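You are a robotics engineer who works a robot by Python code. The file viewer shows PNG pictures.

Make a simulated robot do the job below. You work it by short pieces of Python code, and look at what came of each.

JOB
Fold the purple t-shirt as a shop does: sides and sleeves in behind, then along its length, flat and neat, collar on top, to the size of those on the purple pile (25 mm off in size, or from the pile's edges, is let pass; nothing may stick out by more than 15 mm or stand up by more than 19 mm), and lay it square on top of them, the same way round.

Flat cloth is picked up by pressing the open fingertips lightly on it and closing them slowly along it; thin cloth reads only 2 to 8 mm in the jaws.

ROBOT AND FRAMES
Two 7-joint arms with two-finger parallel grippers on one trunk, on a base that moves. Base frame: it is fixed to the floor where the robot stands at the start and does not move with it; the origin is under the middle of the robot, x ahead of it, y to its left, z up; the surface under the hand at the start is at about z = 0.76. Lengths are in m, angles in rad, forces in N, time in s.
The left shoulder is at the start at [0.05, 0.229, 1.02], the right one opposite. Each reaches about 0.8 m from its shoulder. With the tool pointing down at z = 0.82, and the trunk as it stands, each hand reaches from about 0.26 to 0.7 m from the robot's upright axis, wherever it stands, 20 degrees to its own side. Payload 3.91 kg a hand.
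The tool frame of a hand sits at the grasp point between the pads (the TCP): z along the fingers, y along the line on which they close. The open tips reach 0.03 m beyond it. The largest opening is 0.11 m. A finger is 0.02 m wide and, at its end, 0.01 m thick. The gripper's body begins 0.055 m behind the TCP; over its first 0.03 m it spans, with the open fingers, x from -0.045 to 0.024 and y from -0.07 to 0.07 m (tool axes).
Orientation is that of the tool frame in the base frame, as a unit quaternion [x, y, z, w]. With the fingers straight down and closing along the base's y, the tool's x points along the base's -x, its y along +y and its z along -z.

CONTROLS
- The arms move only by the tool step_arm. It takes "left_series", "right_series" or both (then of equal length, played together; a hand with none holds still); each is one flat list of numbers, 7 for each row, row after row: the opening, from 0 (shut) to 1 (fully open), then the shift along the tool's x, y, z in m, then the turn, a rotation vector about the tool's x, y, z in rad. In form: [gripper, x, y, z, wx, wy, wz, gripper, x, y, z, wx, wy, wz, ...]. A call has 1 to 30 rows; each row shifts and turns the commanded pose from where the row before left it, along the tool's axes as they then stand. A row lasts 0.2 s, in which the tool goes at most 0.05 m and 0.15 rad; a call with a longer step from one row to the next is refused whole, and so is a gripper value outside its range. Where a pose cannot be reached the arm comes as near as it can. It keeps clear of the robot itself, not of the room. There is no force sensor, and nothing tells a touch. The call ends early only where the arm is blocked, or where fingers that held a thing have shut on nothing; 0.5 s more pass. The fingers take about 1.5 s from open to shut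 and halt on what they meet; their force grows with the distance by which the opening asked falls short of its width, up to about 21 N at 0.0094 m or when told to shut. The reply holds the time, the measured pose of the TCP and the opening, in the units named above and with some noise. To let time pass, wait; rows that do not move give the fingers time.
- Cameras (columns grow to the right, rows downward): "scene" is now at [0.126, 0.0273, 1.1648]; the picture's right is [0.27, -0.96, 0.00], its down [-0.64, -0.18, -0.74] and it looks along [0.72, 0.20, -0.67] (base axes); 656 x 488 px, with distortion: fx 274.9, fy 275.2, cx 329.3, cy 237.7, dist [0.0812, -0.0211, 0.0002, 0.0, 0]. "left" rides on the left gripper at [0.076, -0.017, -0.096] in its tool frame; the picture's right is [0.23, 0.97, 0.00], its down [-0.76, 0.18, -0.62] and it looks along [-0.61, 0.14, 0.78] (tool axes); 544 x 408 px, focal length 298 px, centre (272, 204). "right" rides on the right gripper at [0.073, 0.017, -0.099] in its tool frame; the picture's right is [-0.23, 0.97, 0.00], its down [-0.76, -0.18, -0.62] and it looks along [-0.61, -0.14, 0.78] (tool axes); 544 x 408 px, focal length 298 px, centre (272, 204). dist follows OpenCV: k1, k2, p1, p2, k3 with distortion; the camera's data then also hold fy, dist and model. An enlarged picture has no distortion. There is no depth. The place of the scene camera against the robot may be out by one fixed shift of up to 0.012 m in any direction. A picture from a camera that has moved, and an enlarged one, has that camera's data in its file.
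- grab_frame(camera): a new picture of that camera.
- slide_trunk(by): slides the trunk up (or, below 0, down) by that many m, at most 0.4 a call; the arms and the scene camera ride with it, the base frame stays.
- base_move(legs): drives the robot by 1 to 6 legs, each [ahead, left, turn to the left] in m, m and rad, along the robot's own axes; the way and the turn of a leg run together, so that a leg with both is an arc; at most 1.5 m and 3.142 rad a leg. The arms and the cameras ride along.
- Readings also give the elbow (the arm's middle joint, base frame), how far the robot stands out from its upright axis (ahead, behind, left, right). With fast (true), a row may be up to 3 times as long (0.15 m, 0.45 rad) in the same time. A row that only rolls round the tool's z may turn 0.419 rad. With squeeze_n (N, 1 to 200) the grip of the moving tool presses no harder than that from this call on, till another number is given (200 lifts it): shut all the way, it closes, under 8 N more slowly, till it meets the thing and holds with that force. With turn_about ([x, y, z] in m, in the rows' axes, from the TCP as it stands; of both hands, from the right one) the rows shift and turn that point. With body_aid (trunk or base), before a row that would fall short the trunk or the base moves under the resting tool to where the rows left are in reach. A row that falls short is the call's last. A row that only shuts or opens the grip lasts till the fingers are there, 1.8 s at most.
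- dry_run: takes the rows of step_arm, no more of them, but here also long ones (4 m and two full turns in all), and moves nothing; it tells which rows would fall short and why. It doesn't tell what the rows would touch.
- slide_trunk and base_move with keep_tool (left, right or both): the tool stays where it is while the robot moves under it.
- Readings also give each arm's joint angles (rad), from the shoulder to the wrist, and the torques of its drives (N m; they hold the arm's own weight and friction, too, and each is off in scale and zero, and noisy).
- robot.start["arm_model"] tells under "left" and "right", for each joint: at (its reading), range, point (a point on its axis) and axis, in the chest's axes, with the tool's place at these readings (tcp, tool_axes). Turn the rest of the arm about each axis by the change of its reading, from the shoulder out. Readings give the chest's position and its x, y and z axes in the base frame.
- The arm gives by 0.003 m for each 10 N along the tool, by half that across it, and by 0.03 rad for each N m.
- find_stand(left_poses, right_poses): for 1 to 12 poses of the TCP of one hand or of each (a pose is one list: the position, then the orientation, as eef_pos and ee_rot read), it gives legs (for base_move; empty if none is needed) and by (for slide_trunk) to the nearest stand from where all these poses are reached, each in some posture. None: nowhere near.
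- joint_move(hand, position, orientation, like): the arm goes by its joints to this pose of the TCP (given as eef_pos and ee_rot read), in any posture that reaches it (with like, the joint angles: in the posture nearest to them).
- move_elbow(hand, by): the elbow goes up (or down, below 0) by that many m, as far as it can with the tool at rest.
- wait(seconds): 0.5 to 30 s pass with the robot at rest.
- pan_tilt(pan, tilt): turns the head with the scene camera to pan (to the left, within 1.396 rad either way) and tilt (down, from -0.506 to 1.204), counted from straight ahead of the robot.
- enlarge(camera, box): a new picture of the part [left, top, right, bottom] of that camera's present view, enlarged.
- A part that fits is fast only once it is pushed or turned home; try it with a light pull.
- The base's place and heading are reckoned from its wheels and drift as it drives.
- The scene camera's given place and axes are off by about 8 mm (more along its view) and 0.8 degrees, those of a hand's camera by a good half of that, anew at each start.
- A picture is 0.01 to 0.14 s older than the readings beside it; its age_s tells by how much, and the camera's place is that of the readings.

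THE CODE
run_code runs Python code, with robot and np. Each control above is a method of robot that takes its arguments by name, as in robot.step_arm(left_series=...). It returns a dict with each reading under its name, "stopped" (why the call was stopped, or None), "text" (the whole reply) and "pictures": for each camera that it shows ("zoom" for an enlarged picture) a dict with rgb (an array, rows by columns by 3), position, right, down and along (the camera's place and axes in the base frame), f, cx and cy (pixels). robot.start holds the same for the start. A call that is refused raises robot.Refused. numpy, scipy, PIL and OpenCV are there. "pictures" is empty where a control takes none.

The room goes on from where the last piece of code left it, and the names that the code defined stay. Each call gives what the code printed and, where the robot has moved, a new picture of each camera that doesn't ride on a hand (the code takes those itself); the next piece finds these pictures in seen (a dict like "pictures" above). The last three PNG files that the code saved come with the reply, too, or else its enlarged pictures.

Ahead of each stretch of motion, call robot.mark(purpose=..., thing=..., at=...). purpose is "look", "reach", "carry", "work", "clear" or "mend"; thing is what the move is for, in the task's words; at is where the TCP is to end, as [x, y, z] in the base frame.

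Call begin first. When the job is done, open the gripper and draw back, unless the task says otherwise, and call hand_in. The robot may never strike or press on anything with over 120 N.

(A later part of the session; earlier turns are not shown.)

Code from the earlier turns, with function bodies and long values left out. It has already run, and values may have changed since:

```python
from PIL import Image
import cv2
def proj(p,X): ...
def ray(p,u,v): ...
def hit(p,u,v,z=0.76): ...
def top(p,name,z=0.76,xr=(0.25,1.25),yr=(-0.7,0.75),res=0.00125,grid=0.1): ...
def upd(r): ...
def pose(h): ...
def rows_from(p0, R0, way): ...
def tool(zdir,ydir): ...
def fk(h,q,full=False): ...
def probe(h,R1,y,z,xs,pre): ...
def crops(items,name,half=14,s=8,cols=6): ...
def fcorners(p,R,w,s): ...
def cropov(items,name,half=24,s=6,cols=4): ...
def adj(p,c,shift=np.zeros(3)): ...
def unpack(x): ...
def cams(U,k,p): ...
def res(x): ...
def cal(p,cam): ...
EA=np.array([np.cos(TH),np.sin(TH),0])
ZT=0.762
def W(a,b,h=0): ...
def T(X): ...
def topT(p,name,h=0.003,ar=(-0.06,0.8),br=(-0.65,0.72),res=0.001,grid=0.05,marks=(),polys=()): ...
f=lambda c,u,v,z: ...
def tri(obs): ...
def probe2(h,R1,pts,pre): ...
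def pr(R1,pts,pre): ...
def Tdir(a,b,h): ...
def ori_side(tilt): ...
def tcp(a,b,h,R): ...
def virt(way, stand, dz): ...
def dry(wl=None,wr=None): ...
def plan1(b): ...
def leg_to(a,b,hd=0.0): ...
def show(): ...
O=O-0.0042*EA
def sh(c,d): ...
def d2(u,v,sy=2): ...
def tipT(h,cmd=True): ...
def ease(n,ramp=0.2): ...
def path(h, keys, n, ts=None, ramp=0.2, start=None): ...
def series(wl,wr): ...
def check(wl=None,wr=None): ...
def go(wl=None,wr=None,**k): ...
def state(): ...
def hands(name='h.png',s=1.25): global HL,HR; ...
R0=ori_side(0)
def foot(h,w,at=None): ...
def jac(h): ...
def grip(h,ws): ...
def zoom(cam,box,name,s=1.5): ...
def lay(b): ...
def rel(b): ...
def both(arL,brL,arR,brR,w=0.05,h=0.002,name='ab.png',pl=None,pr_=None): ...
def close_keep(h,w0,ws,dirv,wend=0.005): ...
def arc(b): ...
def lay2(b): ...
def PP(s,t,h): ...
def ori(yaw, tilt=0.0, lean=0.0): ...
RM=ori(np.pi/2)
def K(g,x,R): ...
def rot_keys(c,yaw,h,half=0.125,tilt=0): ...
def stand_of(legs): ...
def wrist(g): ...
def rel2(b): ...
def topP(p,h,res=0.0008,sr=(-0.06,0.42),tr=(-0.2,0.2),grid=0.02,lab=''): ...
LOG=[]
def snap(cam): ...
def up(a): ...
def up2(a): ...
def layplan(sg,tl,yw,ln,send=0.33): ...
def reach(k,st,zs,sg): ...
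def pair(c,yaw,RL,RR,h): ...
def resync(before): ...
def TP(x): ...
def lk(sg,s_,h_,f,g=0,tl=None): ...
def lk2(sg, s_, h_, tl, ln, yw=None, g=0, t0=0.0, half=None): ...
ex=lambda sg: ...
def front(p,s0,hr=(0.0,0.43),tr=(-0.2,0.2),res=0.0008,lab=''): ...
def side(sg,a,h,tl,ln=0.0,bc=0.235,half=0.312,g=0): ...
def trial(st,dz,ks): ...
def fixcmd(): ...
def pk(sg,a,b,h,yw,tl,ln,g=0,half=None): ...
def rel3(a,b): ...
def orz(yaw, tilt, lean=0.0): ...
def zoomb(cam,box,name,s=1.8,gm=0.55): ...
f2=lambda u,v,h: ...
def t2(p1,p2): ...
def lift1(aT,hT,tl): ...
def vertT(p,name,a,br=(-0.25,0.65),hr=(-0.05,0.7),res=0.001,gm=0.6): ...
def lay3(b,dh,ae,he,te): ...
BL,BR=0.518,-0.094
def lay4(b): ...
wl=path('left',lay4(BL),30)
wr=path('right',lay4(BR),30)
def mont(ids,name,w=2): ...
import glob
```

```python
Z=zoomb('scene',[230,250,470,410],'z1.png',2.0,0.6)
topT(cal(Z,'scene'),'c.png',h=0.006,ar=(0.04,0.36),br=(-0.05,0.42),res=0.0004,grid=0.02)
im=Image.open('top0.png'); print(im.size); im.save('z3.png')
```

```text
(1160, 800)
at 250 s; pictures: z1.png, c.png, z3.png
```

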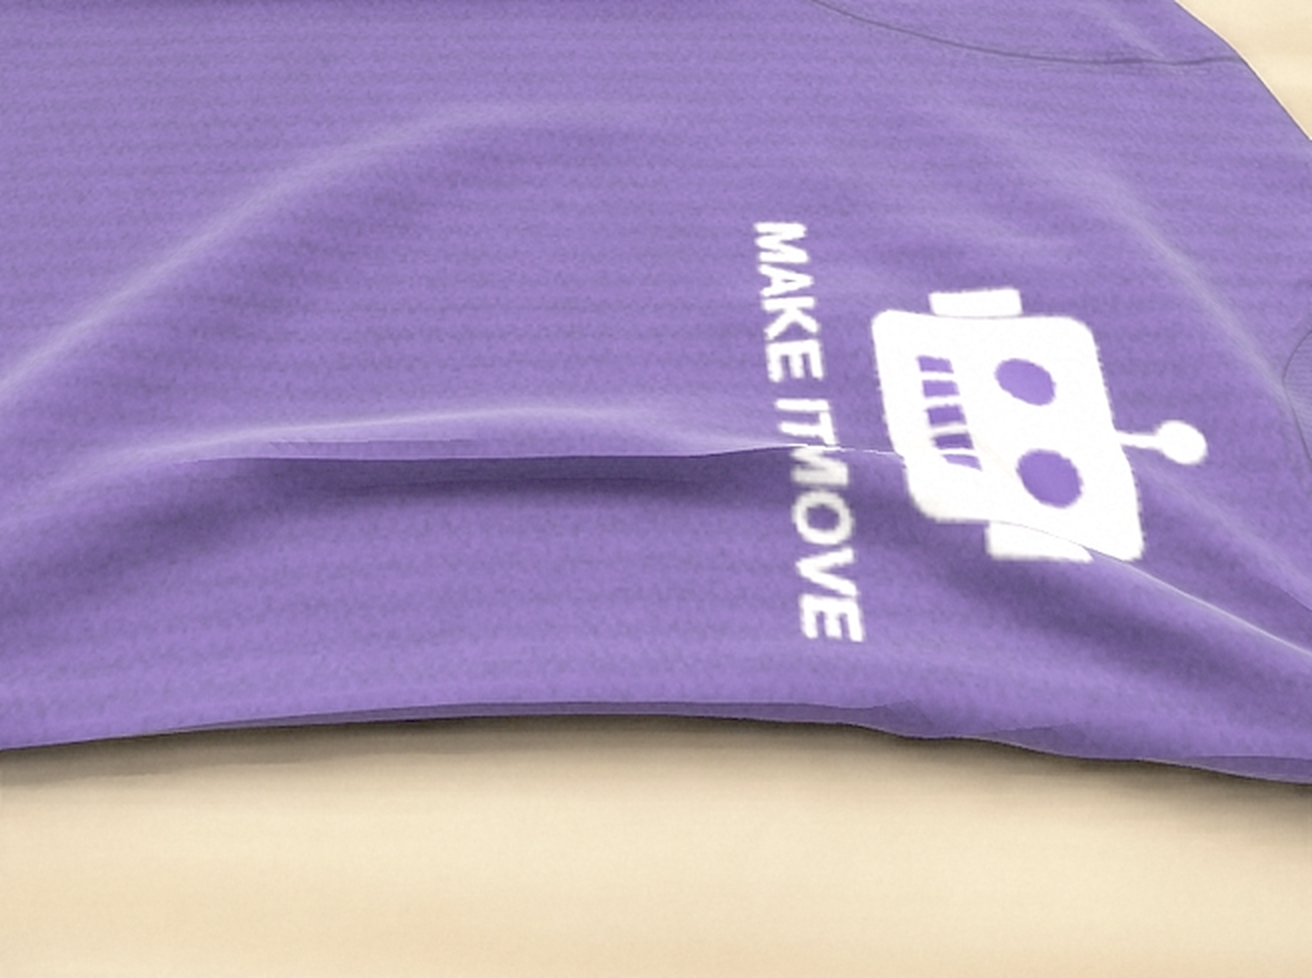

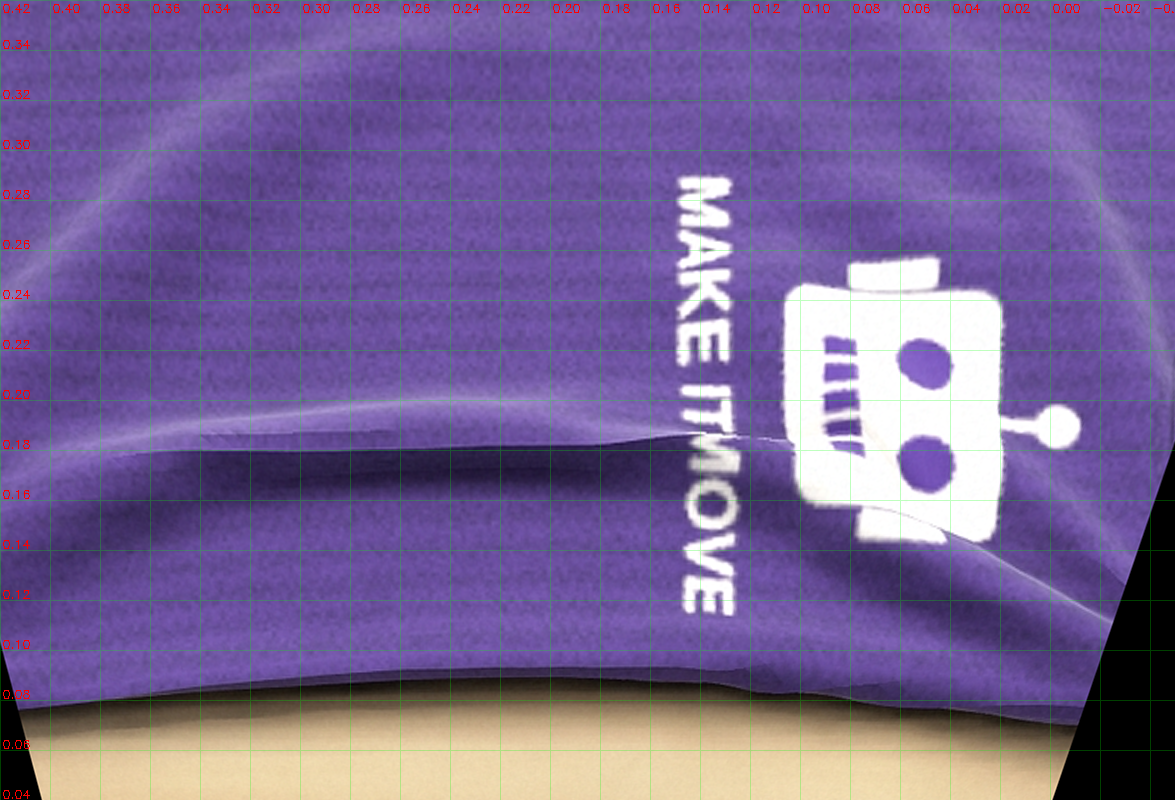

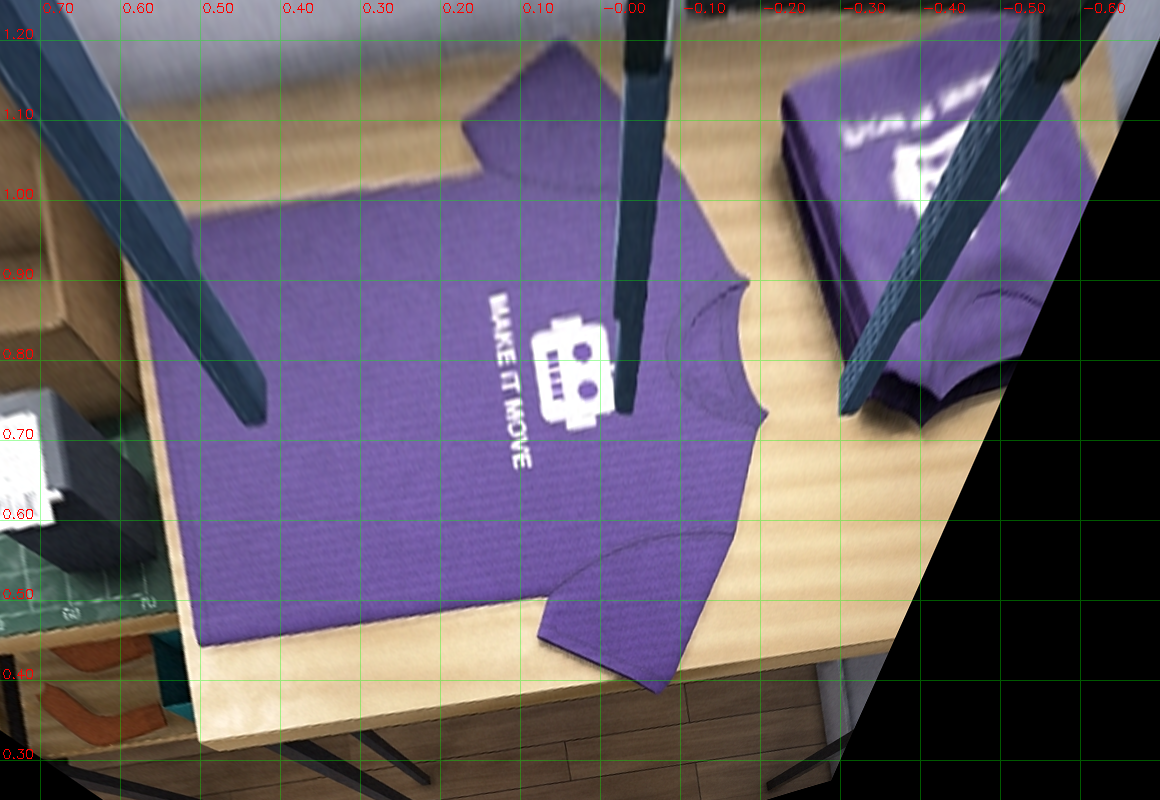

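```python
def rel3(b,a2,b2): return [(0.022,(0.076,b,0.017),ori_side(0.44)),(0.045,(0.070,b,0.024),ori_side(0.36)),(0.052,(0.066,b,0.052),ori_side(0.19)),(0.052,(0.18,(b+b2)/2,0.078),ori_side(0.04)),(0.05,(a2,b2,0.036),R0)]
wl=path('left',rel3(BL,0.311,0.523),16,ts=[0.16,0.33,0.48,0.74,1],ramp=0.1); wr=path('right',rel3(BR,0.298,-0.09),16,ts=[0.16,0.33,0.48,0.74,1],ramp=0.1)
robot.mark(purpose="reach",thing="purple t-shirt",at=[float(x) for x in wr[-1][1]])
if check(wl,wr):
    go(wl,wr)
    state(); S=snap('scene'); topT(cal(S,'scene'),'t.png',h=0.005,ar=(-0.02,0.65),br=(-0.25,0.65),res=0.001); hands()
    both((0.2,0.46),(0.42,0.6),(0.2,0.46),(-0.17,0.03),h=0.003)
```

```text
left_series 16 max step 0.0402 0.076
right_series 16 max step 0.04 0.076
every row is in reach
left cmd [0.311 0.523 0.036] meas [0.3109 0.5224 0.0363] dR [-0.     0.006 -0.   ] w 0.0502 q [1.456, 0.672, -1.894, 1.169, 1.639, -1.176, -1.075] tau [15.41, 1.93, 5.77, -0.03, 0.0, 0.07, 0.02]
right cmd [ 0.298 -0.09   0.036] meas [ 0.2988 -0.0896  0.0359] dR [-0.     0.003 -0.003] w 0.0496 q [1.443, 0.761, -1.868, 1.234, -1.529, 1.176, -1.089] tau [16.05, 0.89, 5.01, -0.2, -0.02, -0.12, 0.05]
at 254 s; pictures: scene, t.png, h.png, ab.png
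```

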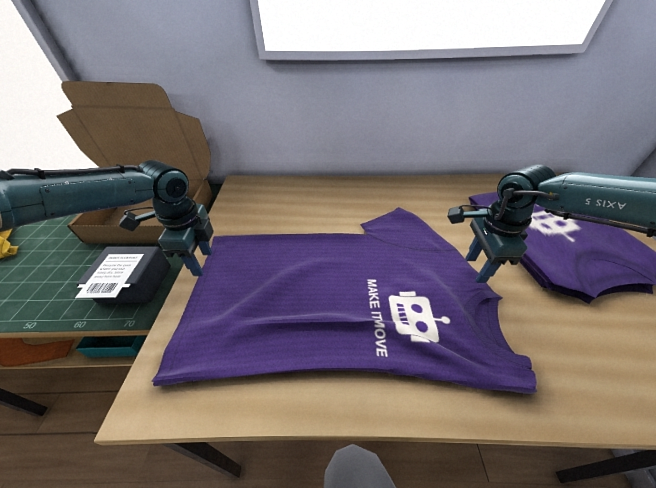

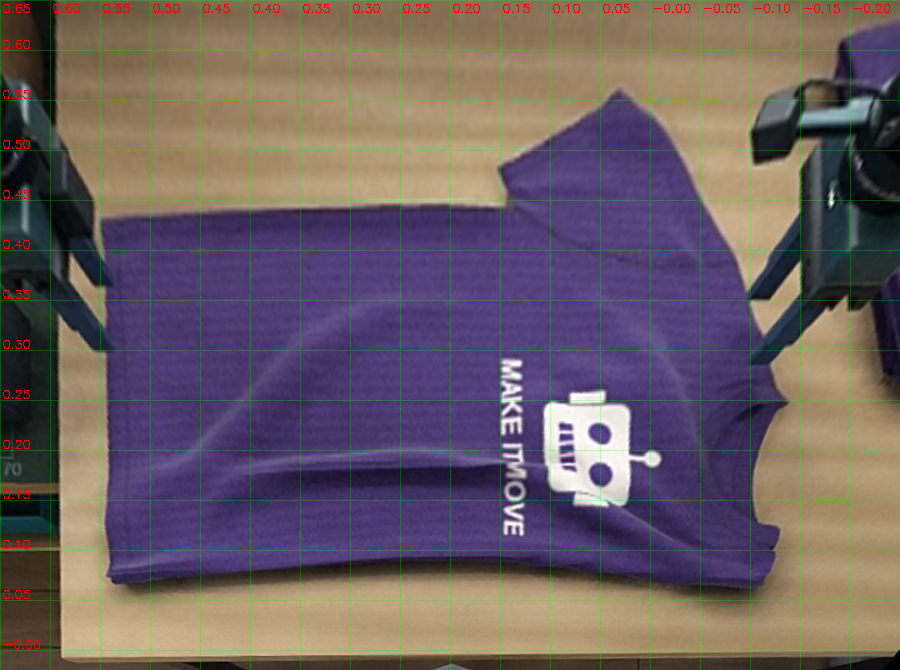

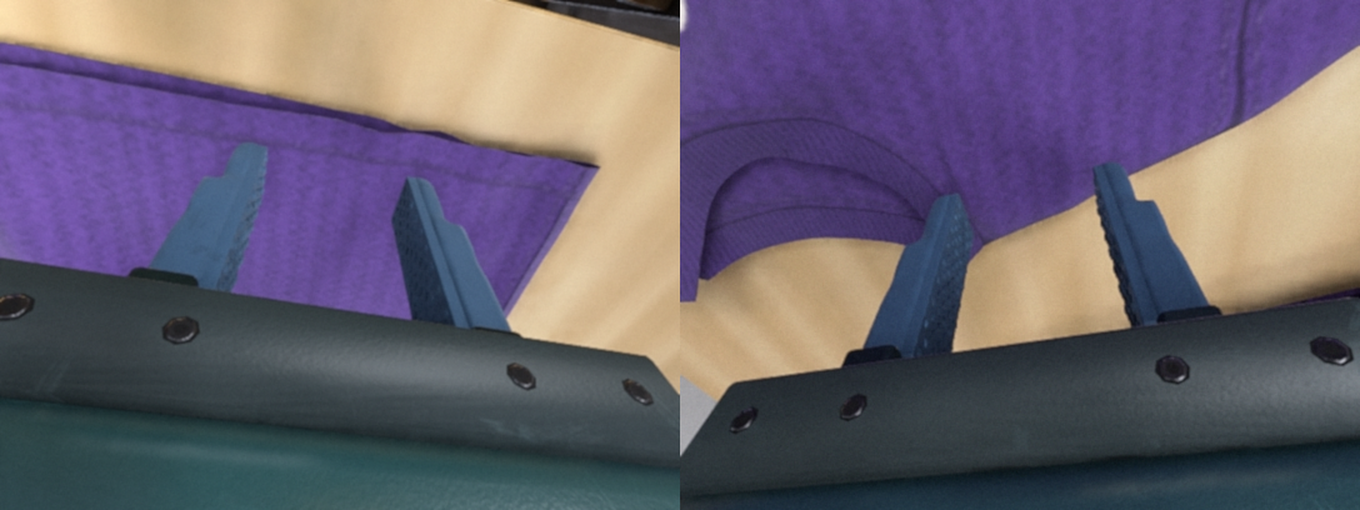

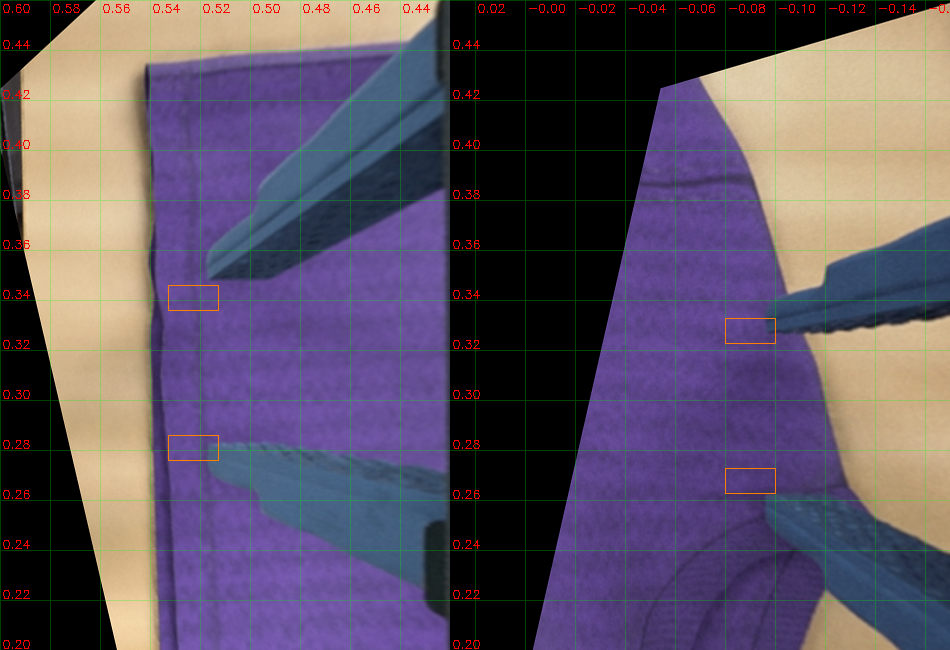

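```python
PLf=(0.314,0.518); PRf=(0.302,-0.092)
wl=path('left',[(0.05,(*PLf,0.0),R0)],4); wr=path('right',[(0.05,(*PRf,0.0),R0)],4)
ws=[0.05,0.045,0.040,0.035,0.030,0.025,0.020,0.015,0.010,0.0,0.0]
def ck(w,ws,dirv,w0=0.05,wend=0.005): g,p,R=w[-1]; return w+[(float(x/0.11),p+dirv*(w0-max(x,wend))/2,R) for x in ws]
wl=ck(wl,ws,-EA); wr=ck(wr,ws,-EA)
robot.mark(purpose="reach",thing="purple t-shirt",at=[float(x) for x in wr[-1][1]])
if check(wl,wr): go(wl,wr)
state(); hands()
```

```text
left_series 15 max step 0.0103 0.0
right_series 15 max step 0.0102 0.0
every row is in reach
left cmd [0.2915 0.518  0.    ] meas [0.2933 0.5175 0.003 ] dR [-0.008 -0.001 -0.   ] w 0.0037 q [1.401, 0.686, -1.92, 1.216, 1.6, -1.091, -1.026] tau [10.95, 2.4, 4.07, -0.18, 0.27, -0.45, -0.07]
right cmd [ 0.2795 -0.092   0.    ] meas [ 0.2821 -0.0914  0.0032] dR [-0.007 -0.002 -0.005] w 0.0043 q [1.381, 0.777, -1.883, 1.265, -1.578, 1.101, -1.058] tau [11.51, 1.78, 3.64, -0.18, 0.19, 0.28, -0.03]
at 257 s; pictures: scene, h.png
```

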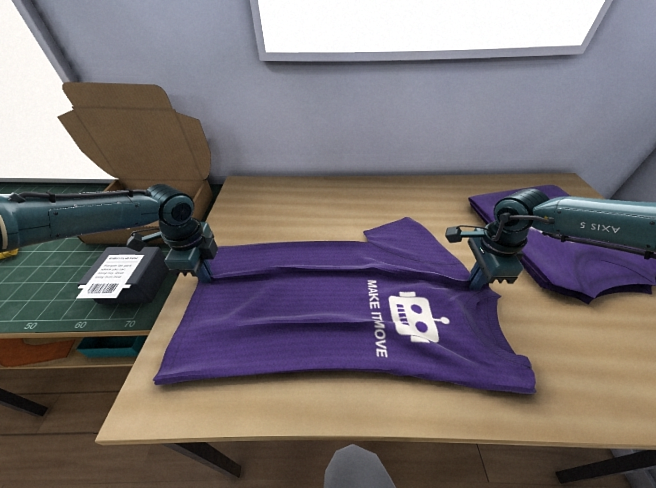

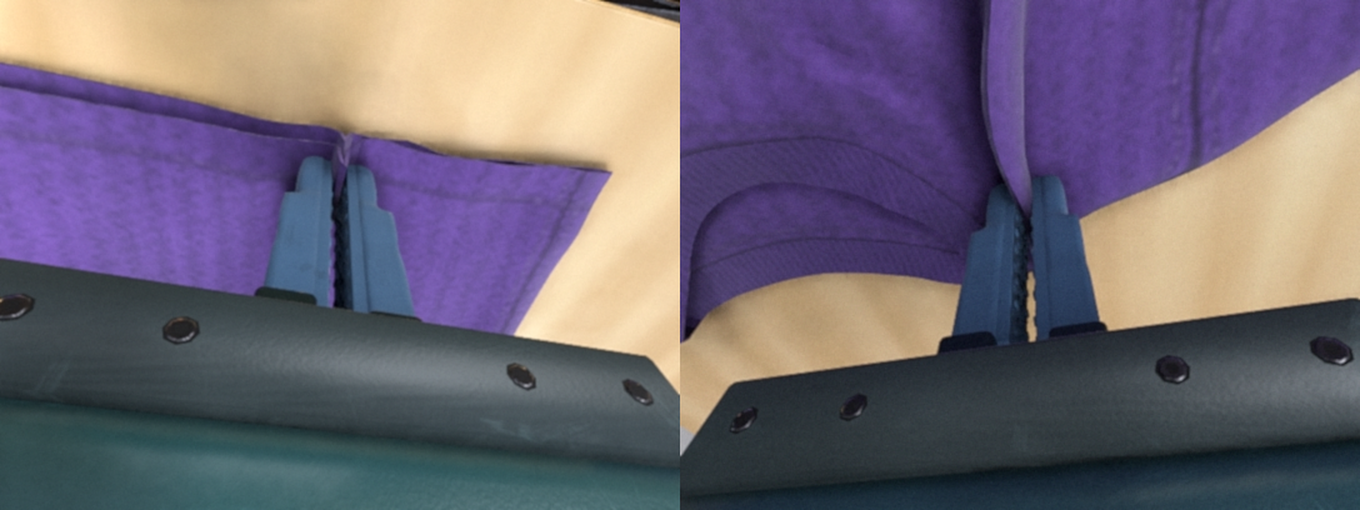

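```python
def arc(b,da): return [(0,(0.28+da,b,0.06),R0),(0,(0.25+da*0.7,b,0.125),R0),(0,(0.178+da*0.4,b,0.20),ori(0,-0.05)),(0,(0.11,b,0.231),ori(0,-0.12)),(0,(0.06,b,0.241),ori(0,-0.18))]
wl=path('left',arc(0.519,0.004),16); wr=path('right',arc(-0.093,-0.004),16)
robot.mark(purpose="work",thing="purple t-shirt",at=[float(x) for x in wr[-1][1]])
if check(wl,wr):
    go(wl,wr); state(); hands(); S=snap('scene'); Image.fromarray(S['rgb']).resize((1312,976),Image.LANCZOS).save('s.png')
```

```text
left_series 16 max step 0.0287 0.027
right_series 16 max step 0.0283 0.027
every row is in reach
left cmd [0.06  0.519 0.241] meas [0.0598 0.5173 0.241 ] dR [-0.     0.006 -0.004] w 0.0037 q [1.918, 1.279, -1.772, 2.236, 1.873, -1.724, -0.607] tau [7.11, -1.45, 5.73, -0.81, 0.28, -0.27, -0.03]
right cmd [ 0.06  -0.093  0.241] meas [ 0.0605 -0.0928  0.2412] dR [-0.002 -0.002 -0.002] w 0.0043 q [1.862, 1.377, -1.703, 2.215, -1.3, 1.777, -0.709] tau [8.15, -1.74, 5.22, -1.0, 0.21, 0.13, 0.09]
at 262 s; pictures: scene, h.png, s.png
```

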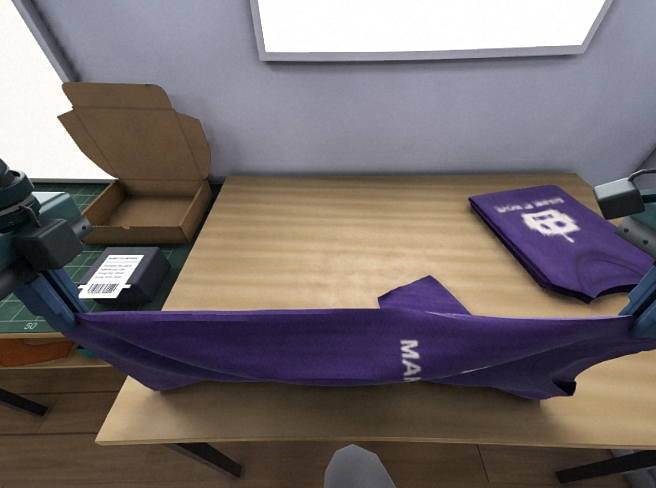

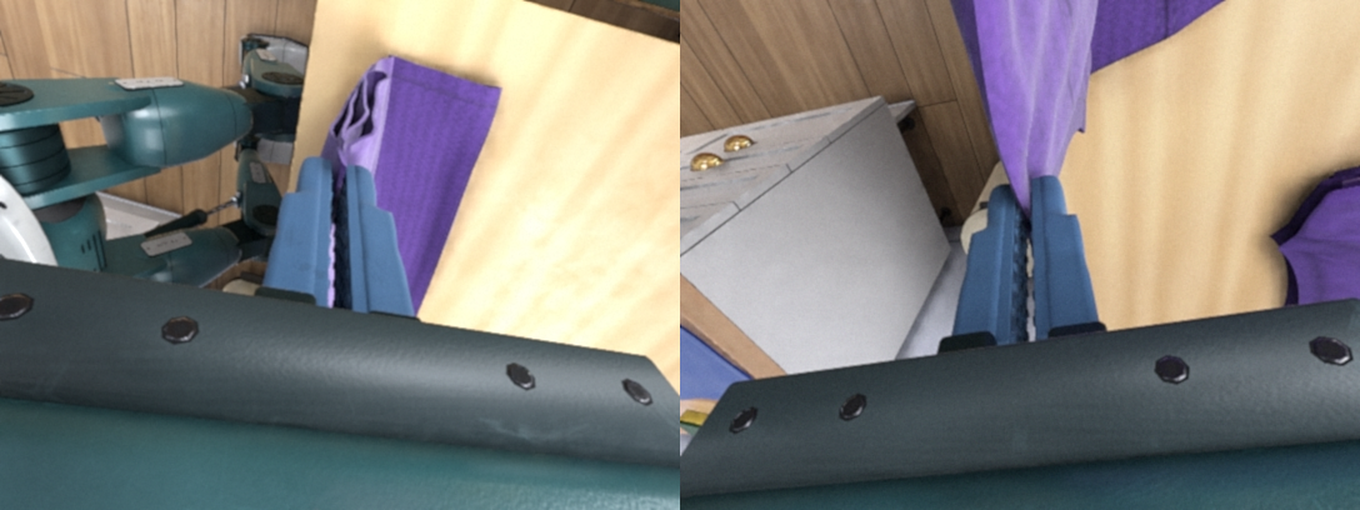

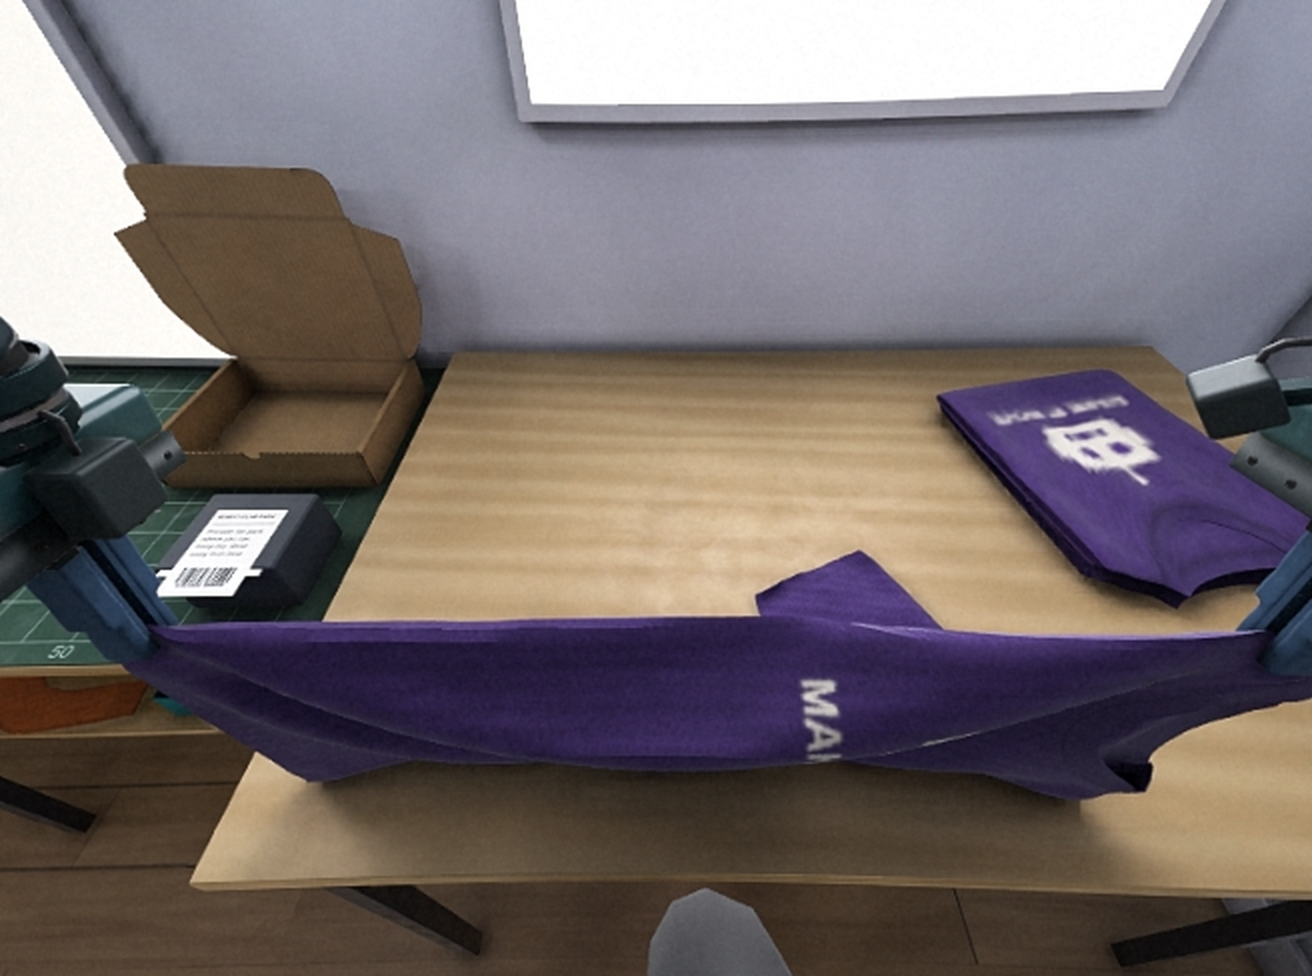

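```python
cS=cal(S,'scene')
for p in [(860,550),(757,595),(940,628),(310,781),(1078,798)]: print(p,T(hit(cS,p[0]/2,p[1]/2,ZT+0.004)).round(3))
cL=cal(HL,'left')
for p in [(500,88),(390,56),(423,315)]: print('L',p,T(hit(cL,p[0]/1.25,p[1]/1.25,ZT+0.004)).round(3))
Z=zoomb('left',[200,20,440,200],'z1.png',1.6,0.8); Z=zoomb('right',[170,0,450,210],'z2.png',1.6,0.8)
```

```text
(860, 550) [ 0.307 -0.001  0.004]
(757, 595) [0.243 0.127 0.004]
(940, 628) [ 0.207 -0.058  0.004]
(310, 781) [0.06  0.532 0.004]
(1078, 798) [ 0.055 -0.113  0.004]
L (500, 88) [0.163 0.53  0.004]
L (390, 56) [0.064 0.529 0.004]
L (423, 315) [0.2   0.25  0.004]
at 262 s; pictures: z1.png, z2.png
```

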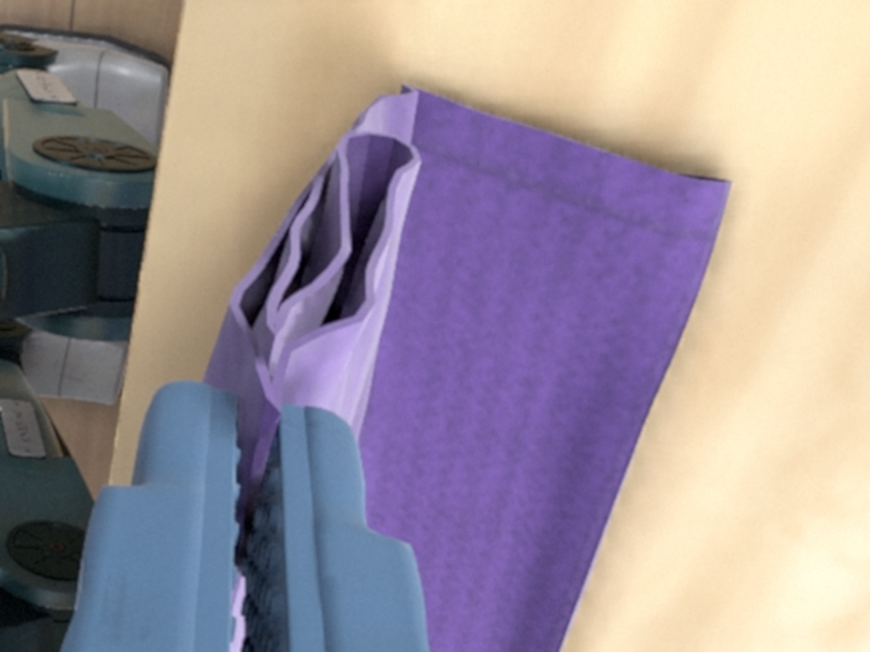

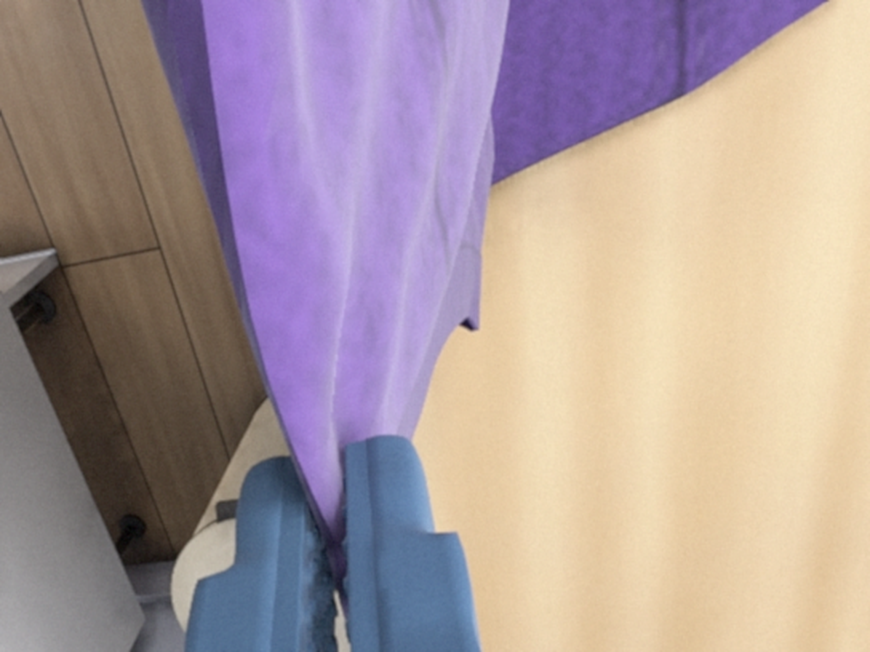

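```python
def lay5(b,ae): return [(0,(0.10,b,0.227),ori(0,-0.1)),(0,(0.15,b,0.178),ori(0,-0.06)),(0,(0.22,b,0.108),ori(0,-0.1)),(0,(ae,b,0.018),ori(0,-0.2))]
wl=path('left',lay5(0.5185,0.298),16); wr=path('right',lay5(-0.0925,0.296),16)
robot.mark(purpose="work",thing="purple t-shirt",at=[float(x) for x in wr[-1][1]])
if check(wl,wr):
    go(wl,wr); state(); hands(); S=snap('scene'); Image.fromarray(S['rgb']).resize((1312,976),Image.LANCZOS).save('s.png')
    topT(cal(S,'scene'),'t.png',h=0.01,ar=(-0.02,0.45),br=(-0.2,0.6),res=0.0007)
```

```text
left_series 16 max step 0.0254 0.038
right_series 16 max step 0.0253 0.038
every row is in reach
left cmd [0.298  0.5185 0.018 ] meas [0.2977 0.5186 0.0177] dR [-0.003  0.004 -0.008] w 0.0037 q [1.384, 0.536, -1.871, 0.909, 1.756, -1.347, -1.215] tau [16.35, 2.3, 4.67, -0.42, 0.07, -0.2, -0.02]
right cmd [ 0.296  -0.0925  0.018 ] meas [ 0.2968 -0.0924  0.0178] dR [-0.005 -0.007 -0.002] w 0.0043 q [1.374, 0.59, -1.848, 0.902, -1.401, 1.353, -1.272] tau [16.84, 1.66, 4.07, -0.69, 0.05, 0.11, 0.07]
at 266 s; pictures: scene, h.png, s.png, t.png
```

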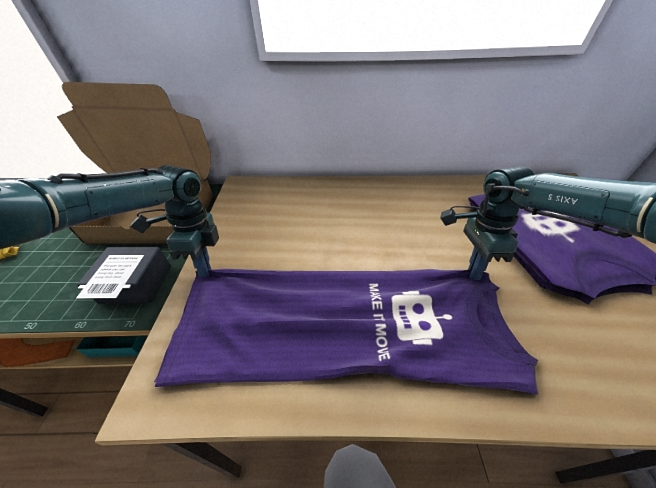

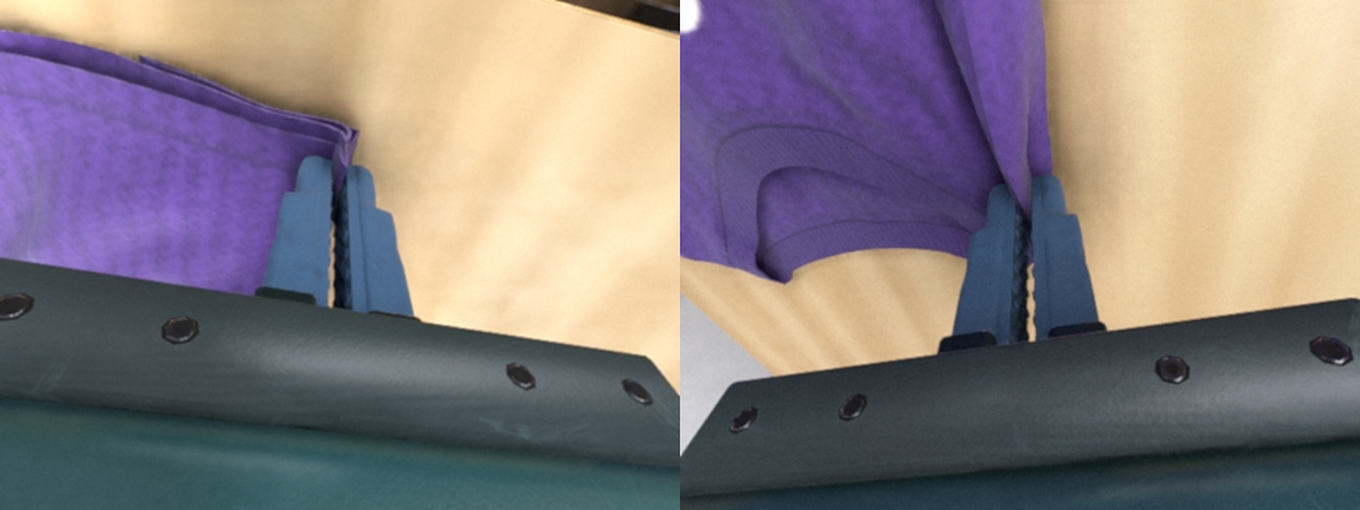

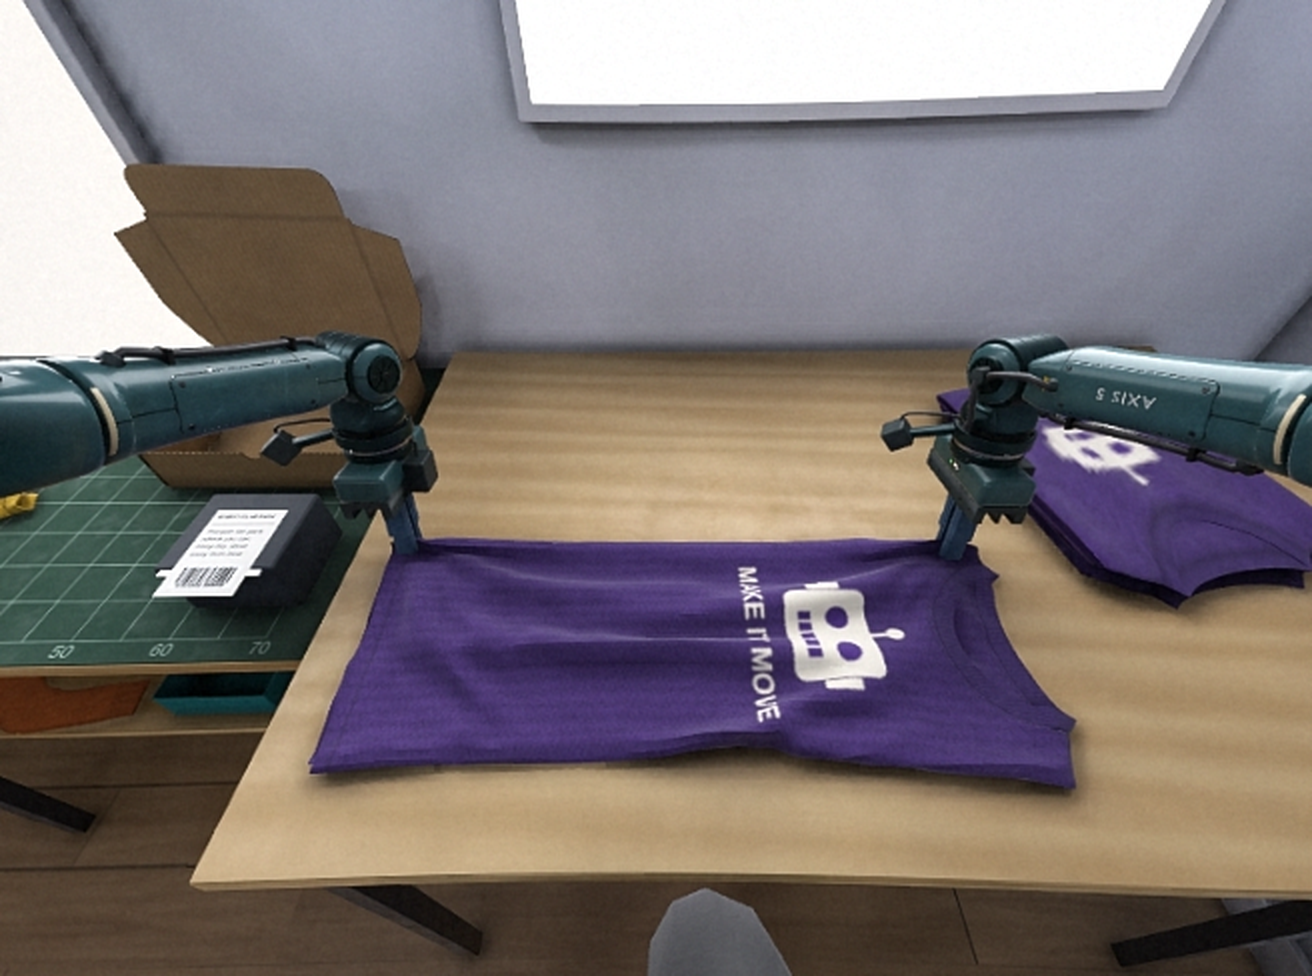

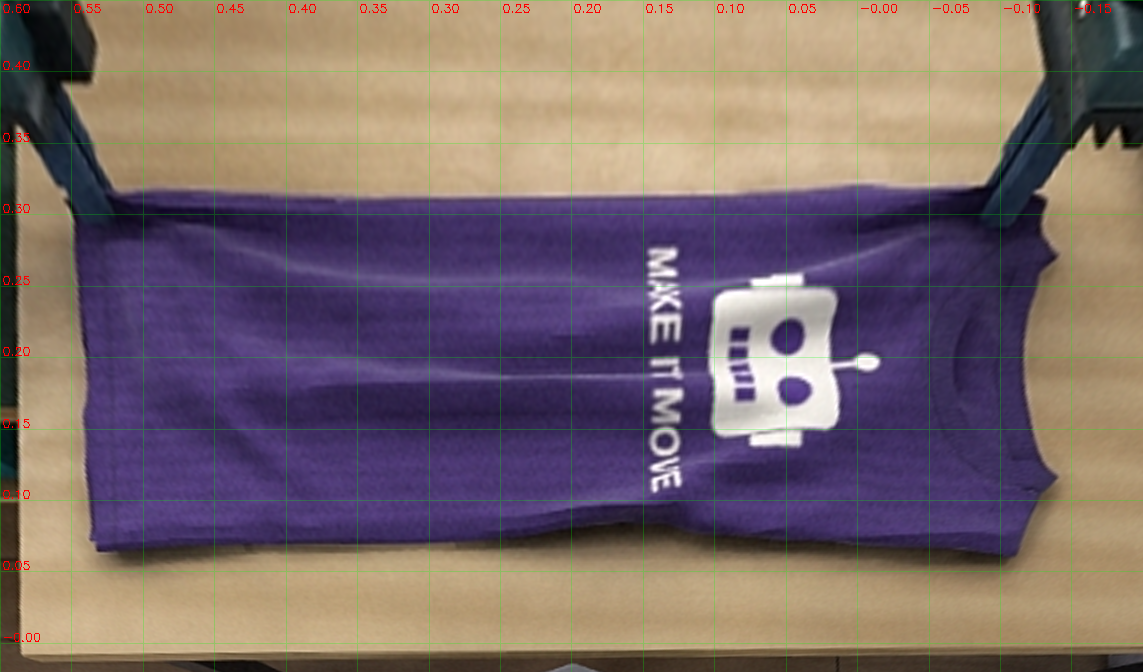

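```python
def rel4(a,b): return [(0.022,(a+0.01,b,0.018),ori_side(-0.16)),(0.045,(a+0.027,b,0.018),ori_side(-0.08)),(0.056,(a+0.04,b,0.026),ori_side(-0.02)),(0.06,(a+0.039,b,0.062),R0)]
BM=0.228
ts=[0.1,0.2,0.29,0.40,0.72,1]
wl=path('left',rel4(0.298,0.5185)+[(0.062,(0.2,0.39,0.095),ori(0.8)),(0.062,(0.093,BM,0.05),RM)],28,ts=ts,ramp=0.1)
wr=path('right',rel4(0.296,-0.0925)+[(0.062,(0.31,0.08,0.095),ori(0.8)),(0.062,(0.289,BM,0.05),RM)],28,ts=ts,ramp=0.1)
robot.mark(purpose="reach",thing="purple t-shirt",at=[float(x) for x in wl[-1][1]])
if check(wl,wr):
    go(wl,wr); state(); hands(); S=snap('scene')
    topT(cal(S,'scene'),'t.png',h=0.01,ar=(-0.02,0.45),br=(-0.2,0.6),res=0.0007)
    both((0.02,0.24),(0.12,0.34),(0.16,0.38),(0.12,0.34),w=0.062,h=0.01)
```

```text
left_series 28 max step 0.0299 0.106
right_series 28 max step 0.0279 0.106
every row is in reach
left cmd [0.093 0.228 0.05 ] meas [0.0947 0.2272 0.0488] dR [-0.01  -0.003 -0.007] w 0.0626 q [1.491, 0.218, -1.948, 1.873, 1.365, -1.23, 1.71] tau [12.0, 1.03, 6.17, 1.35, 0.13, 0.1, -0.09]
right cmd [0.289 0.228 0.05 ] meas [0.2889 0.2279 0.0498] dR [ 0.006  0.    -0.003] w 0.0626 q [1.428, 0.056, -1.827, 1.025, -1.562, 1.278, -2.155] tau [16.11, -1.07, 4.91, -0.36, 0.02, -0.1, 0.02]
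at 272 s; pictures: scene, h.png, t.png, ab.png
```

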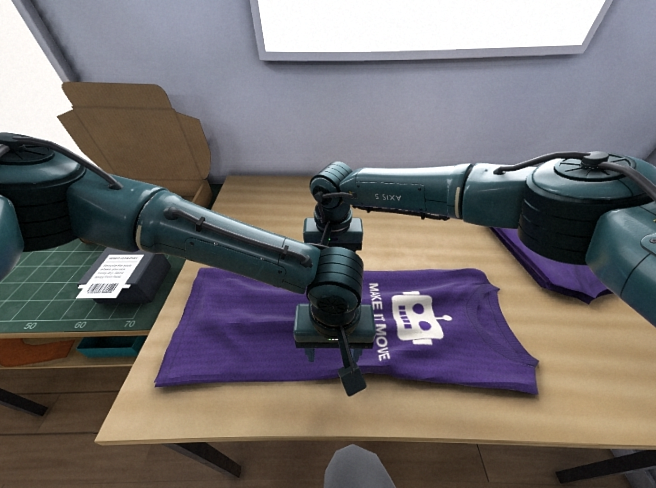

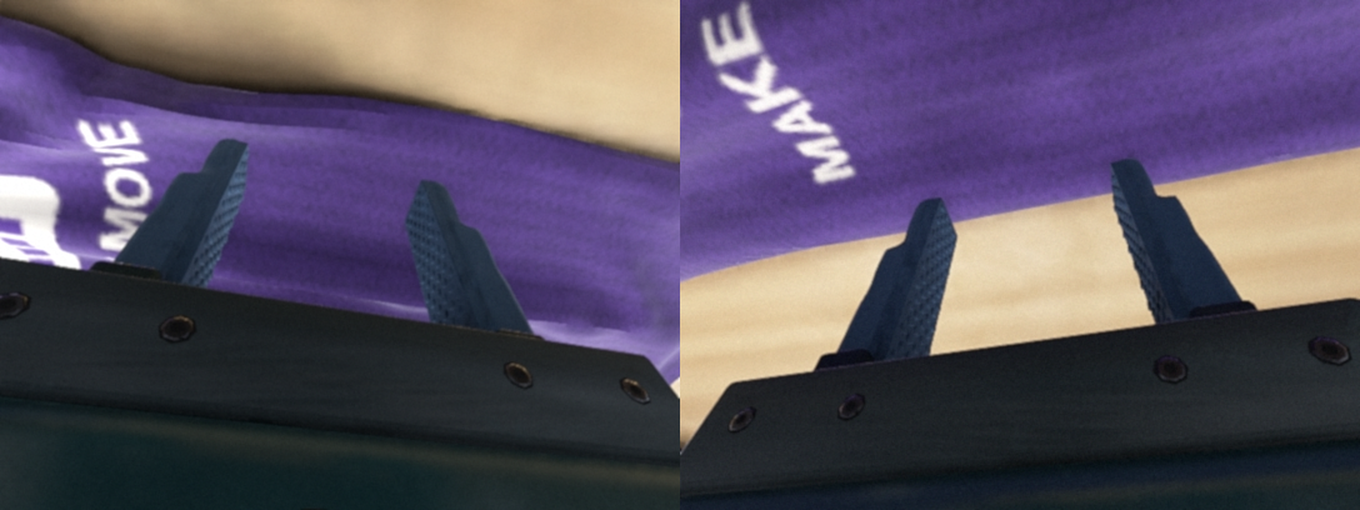

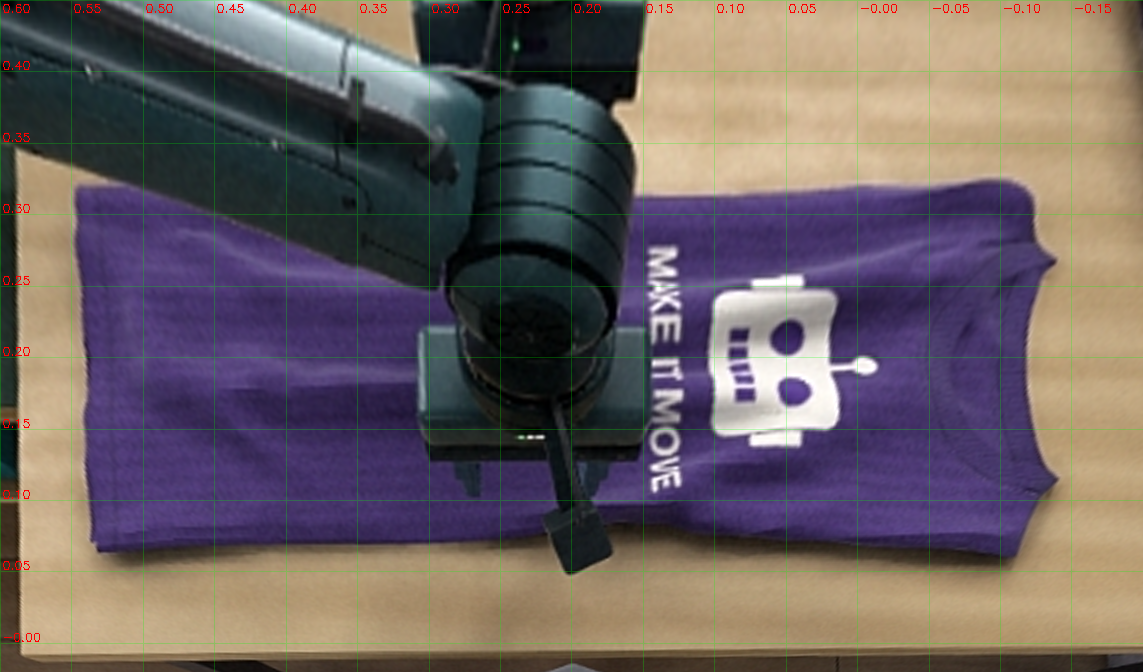

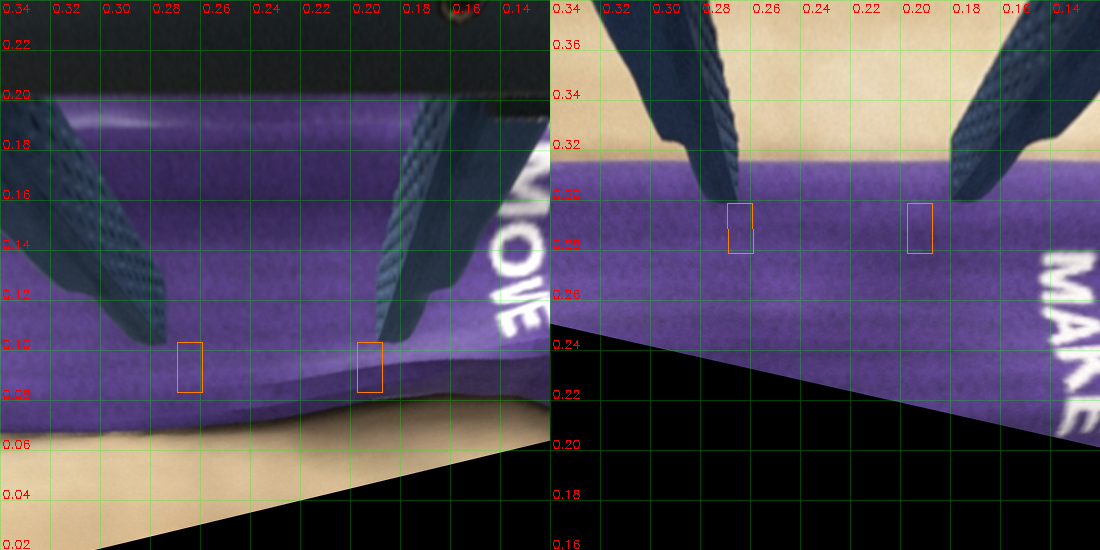

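```python
Osave=O.copy(); print(O,LOG[32][3],LOG[29][3])
O[:]=LOG[32][3]
topT(cal(LOG[32][2],'scene'),'a.png',h=0.018,ar=(0.0,0.55),br=(0.08,0.56),res=0.0006,grid=0.02)
topT(cal(LOG[29][2],'scene'),'b.png',h=0.018,ar=(0.0,0.55),br=(0.08,0.56),res=0.0006,grid=0.02)
O[:]=Osave
ims=[np.array(Image.fromarray(LOG[i][2]['rgb']).resize((680,510))) for i in (27,28,30,31)]
Image.fromarray(np.vstack([np.hstack(ims[:2]),np.hstack(ims[2:])])).save('m1.png')
```

```text
[ 0.40915579 -0.09194854  0.        ] [ 0.40915579 -0.09194854  0.        ] [ 0.40915579 -0.09194854  0.        ]
at 272 s; pictures: a.png, b.png, m1.png
```

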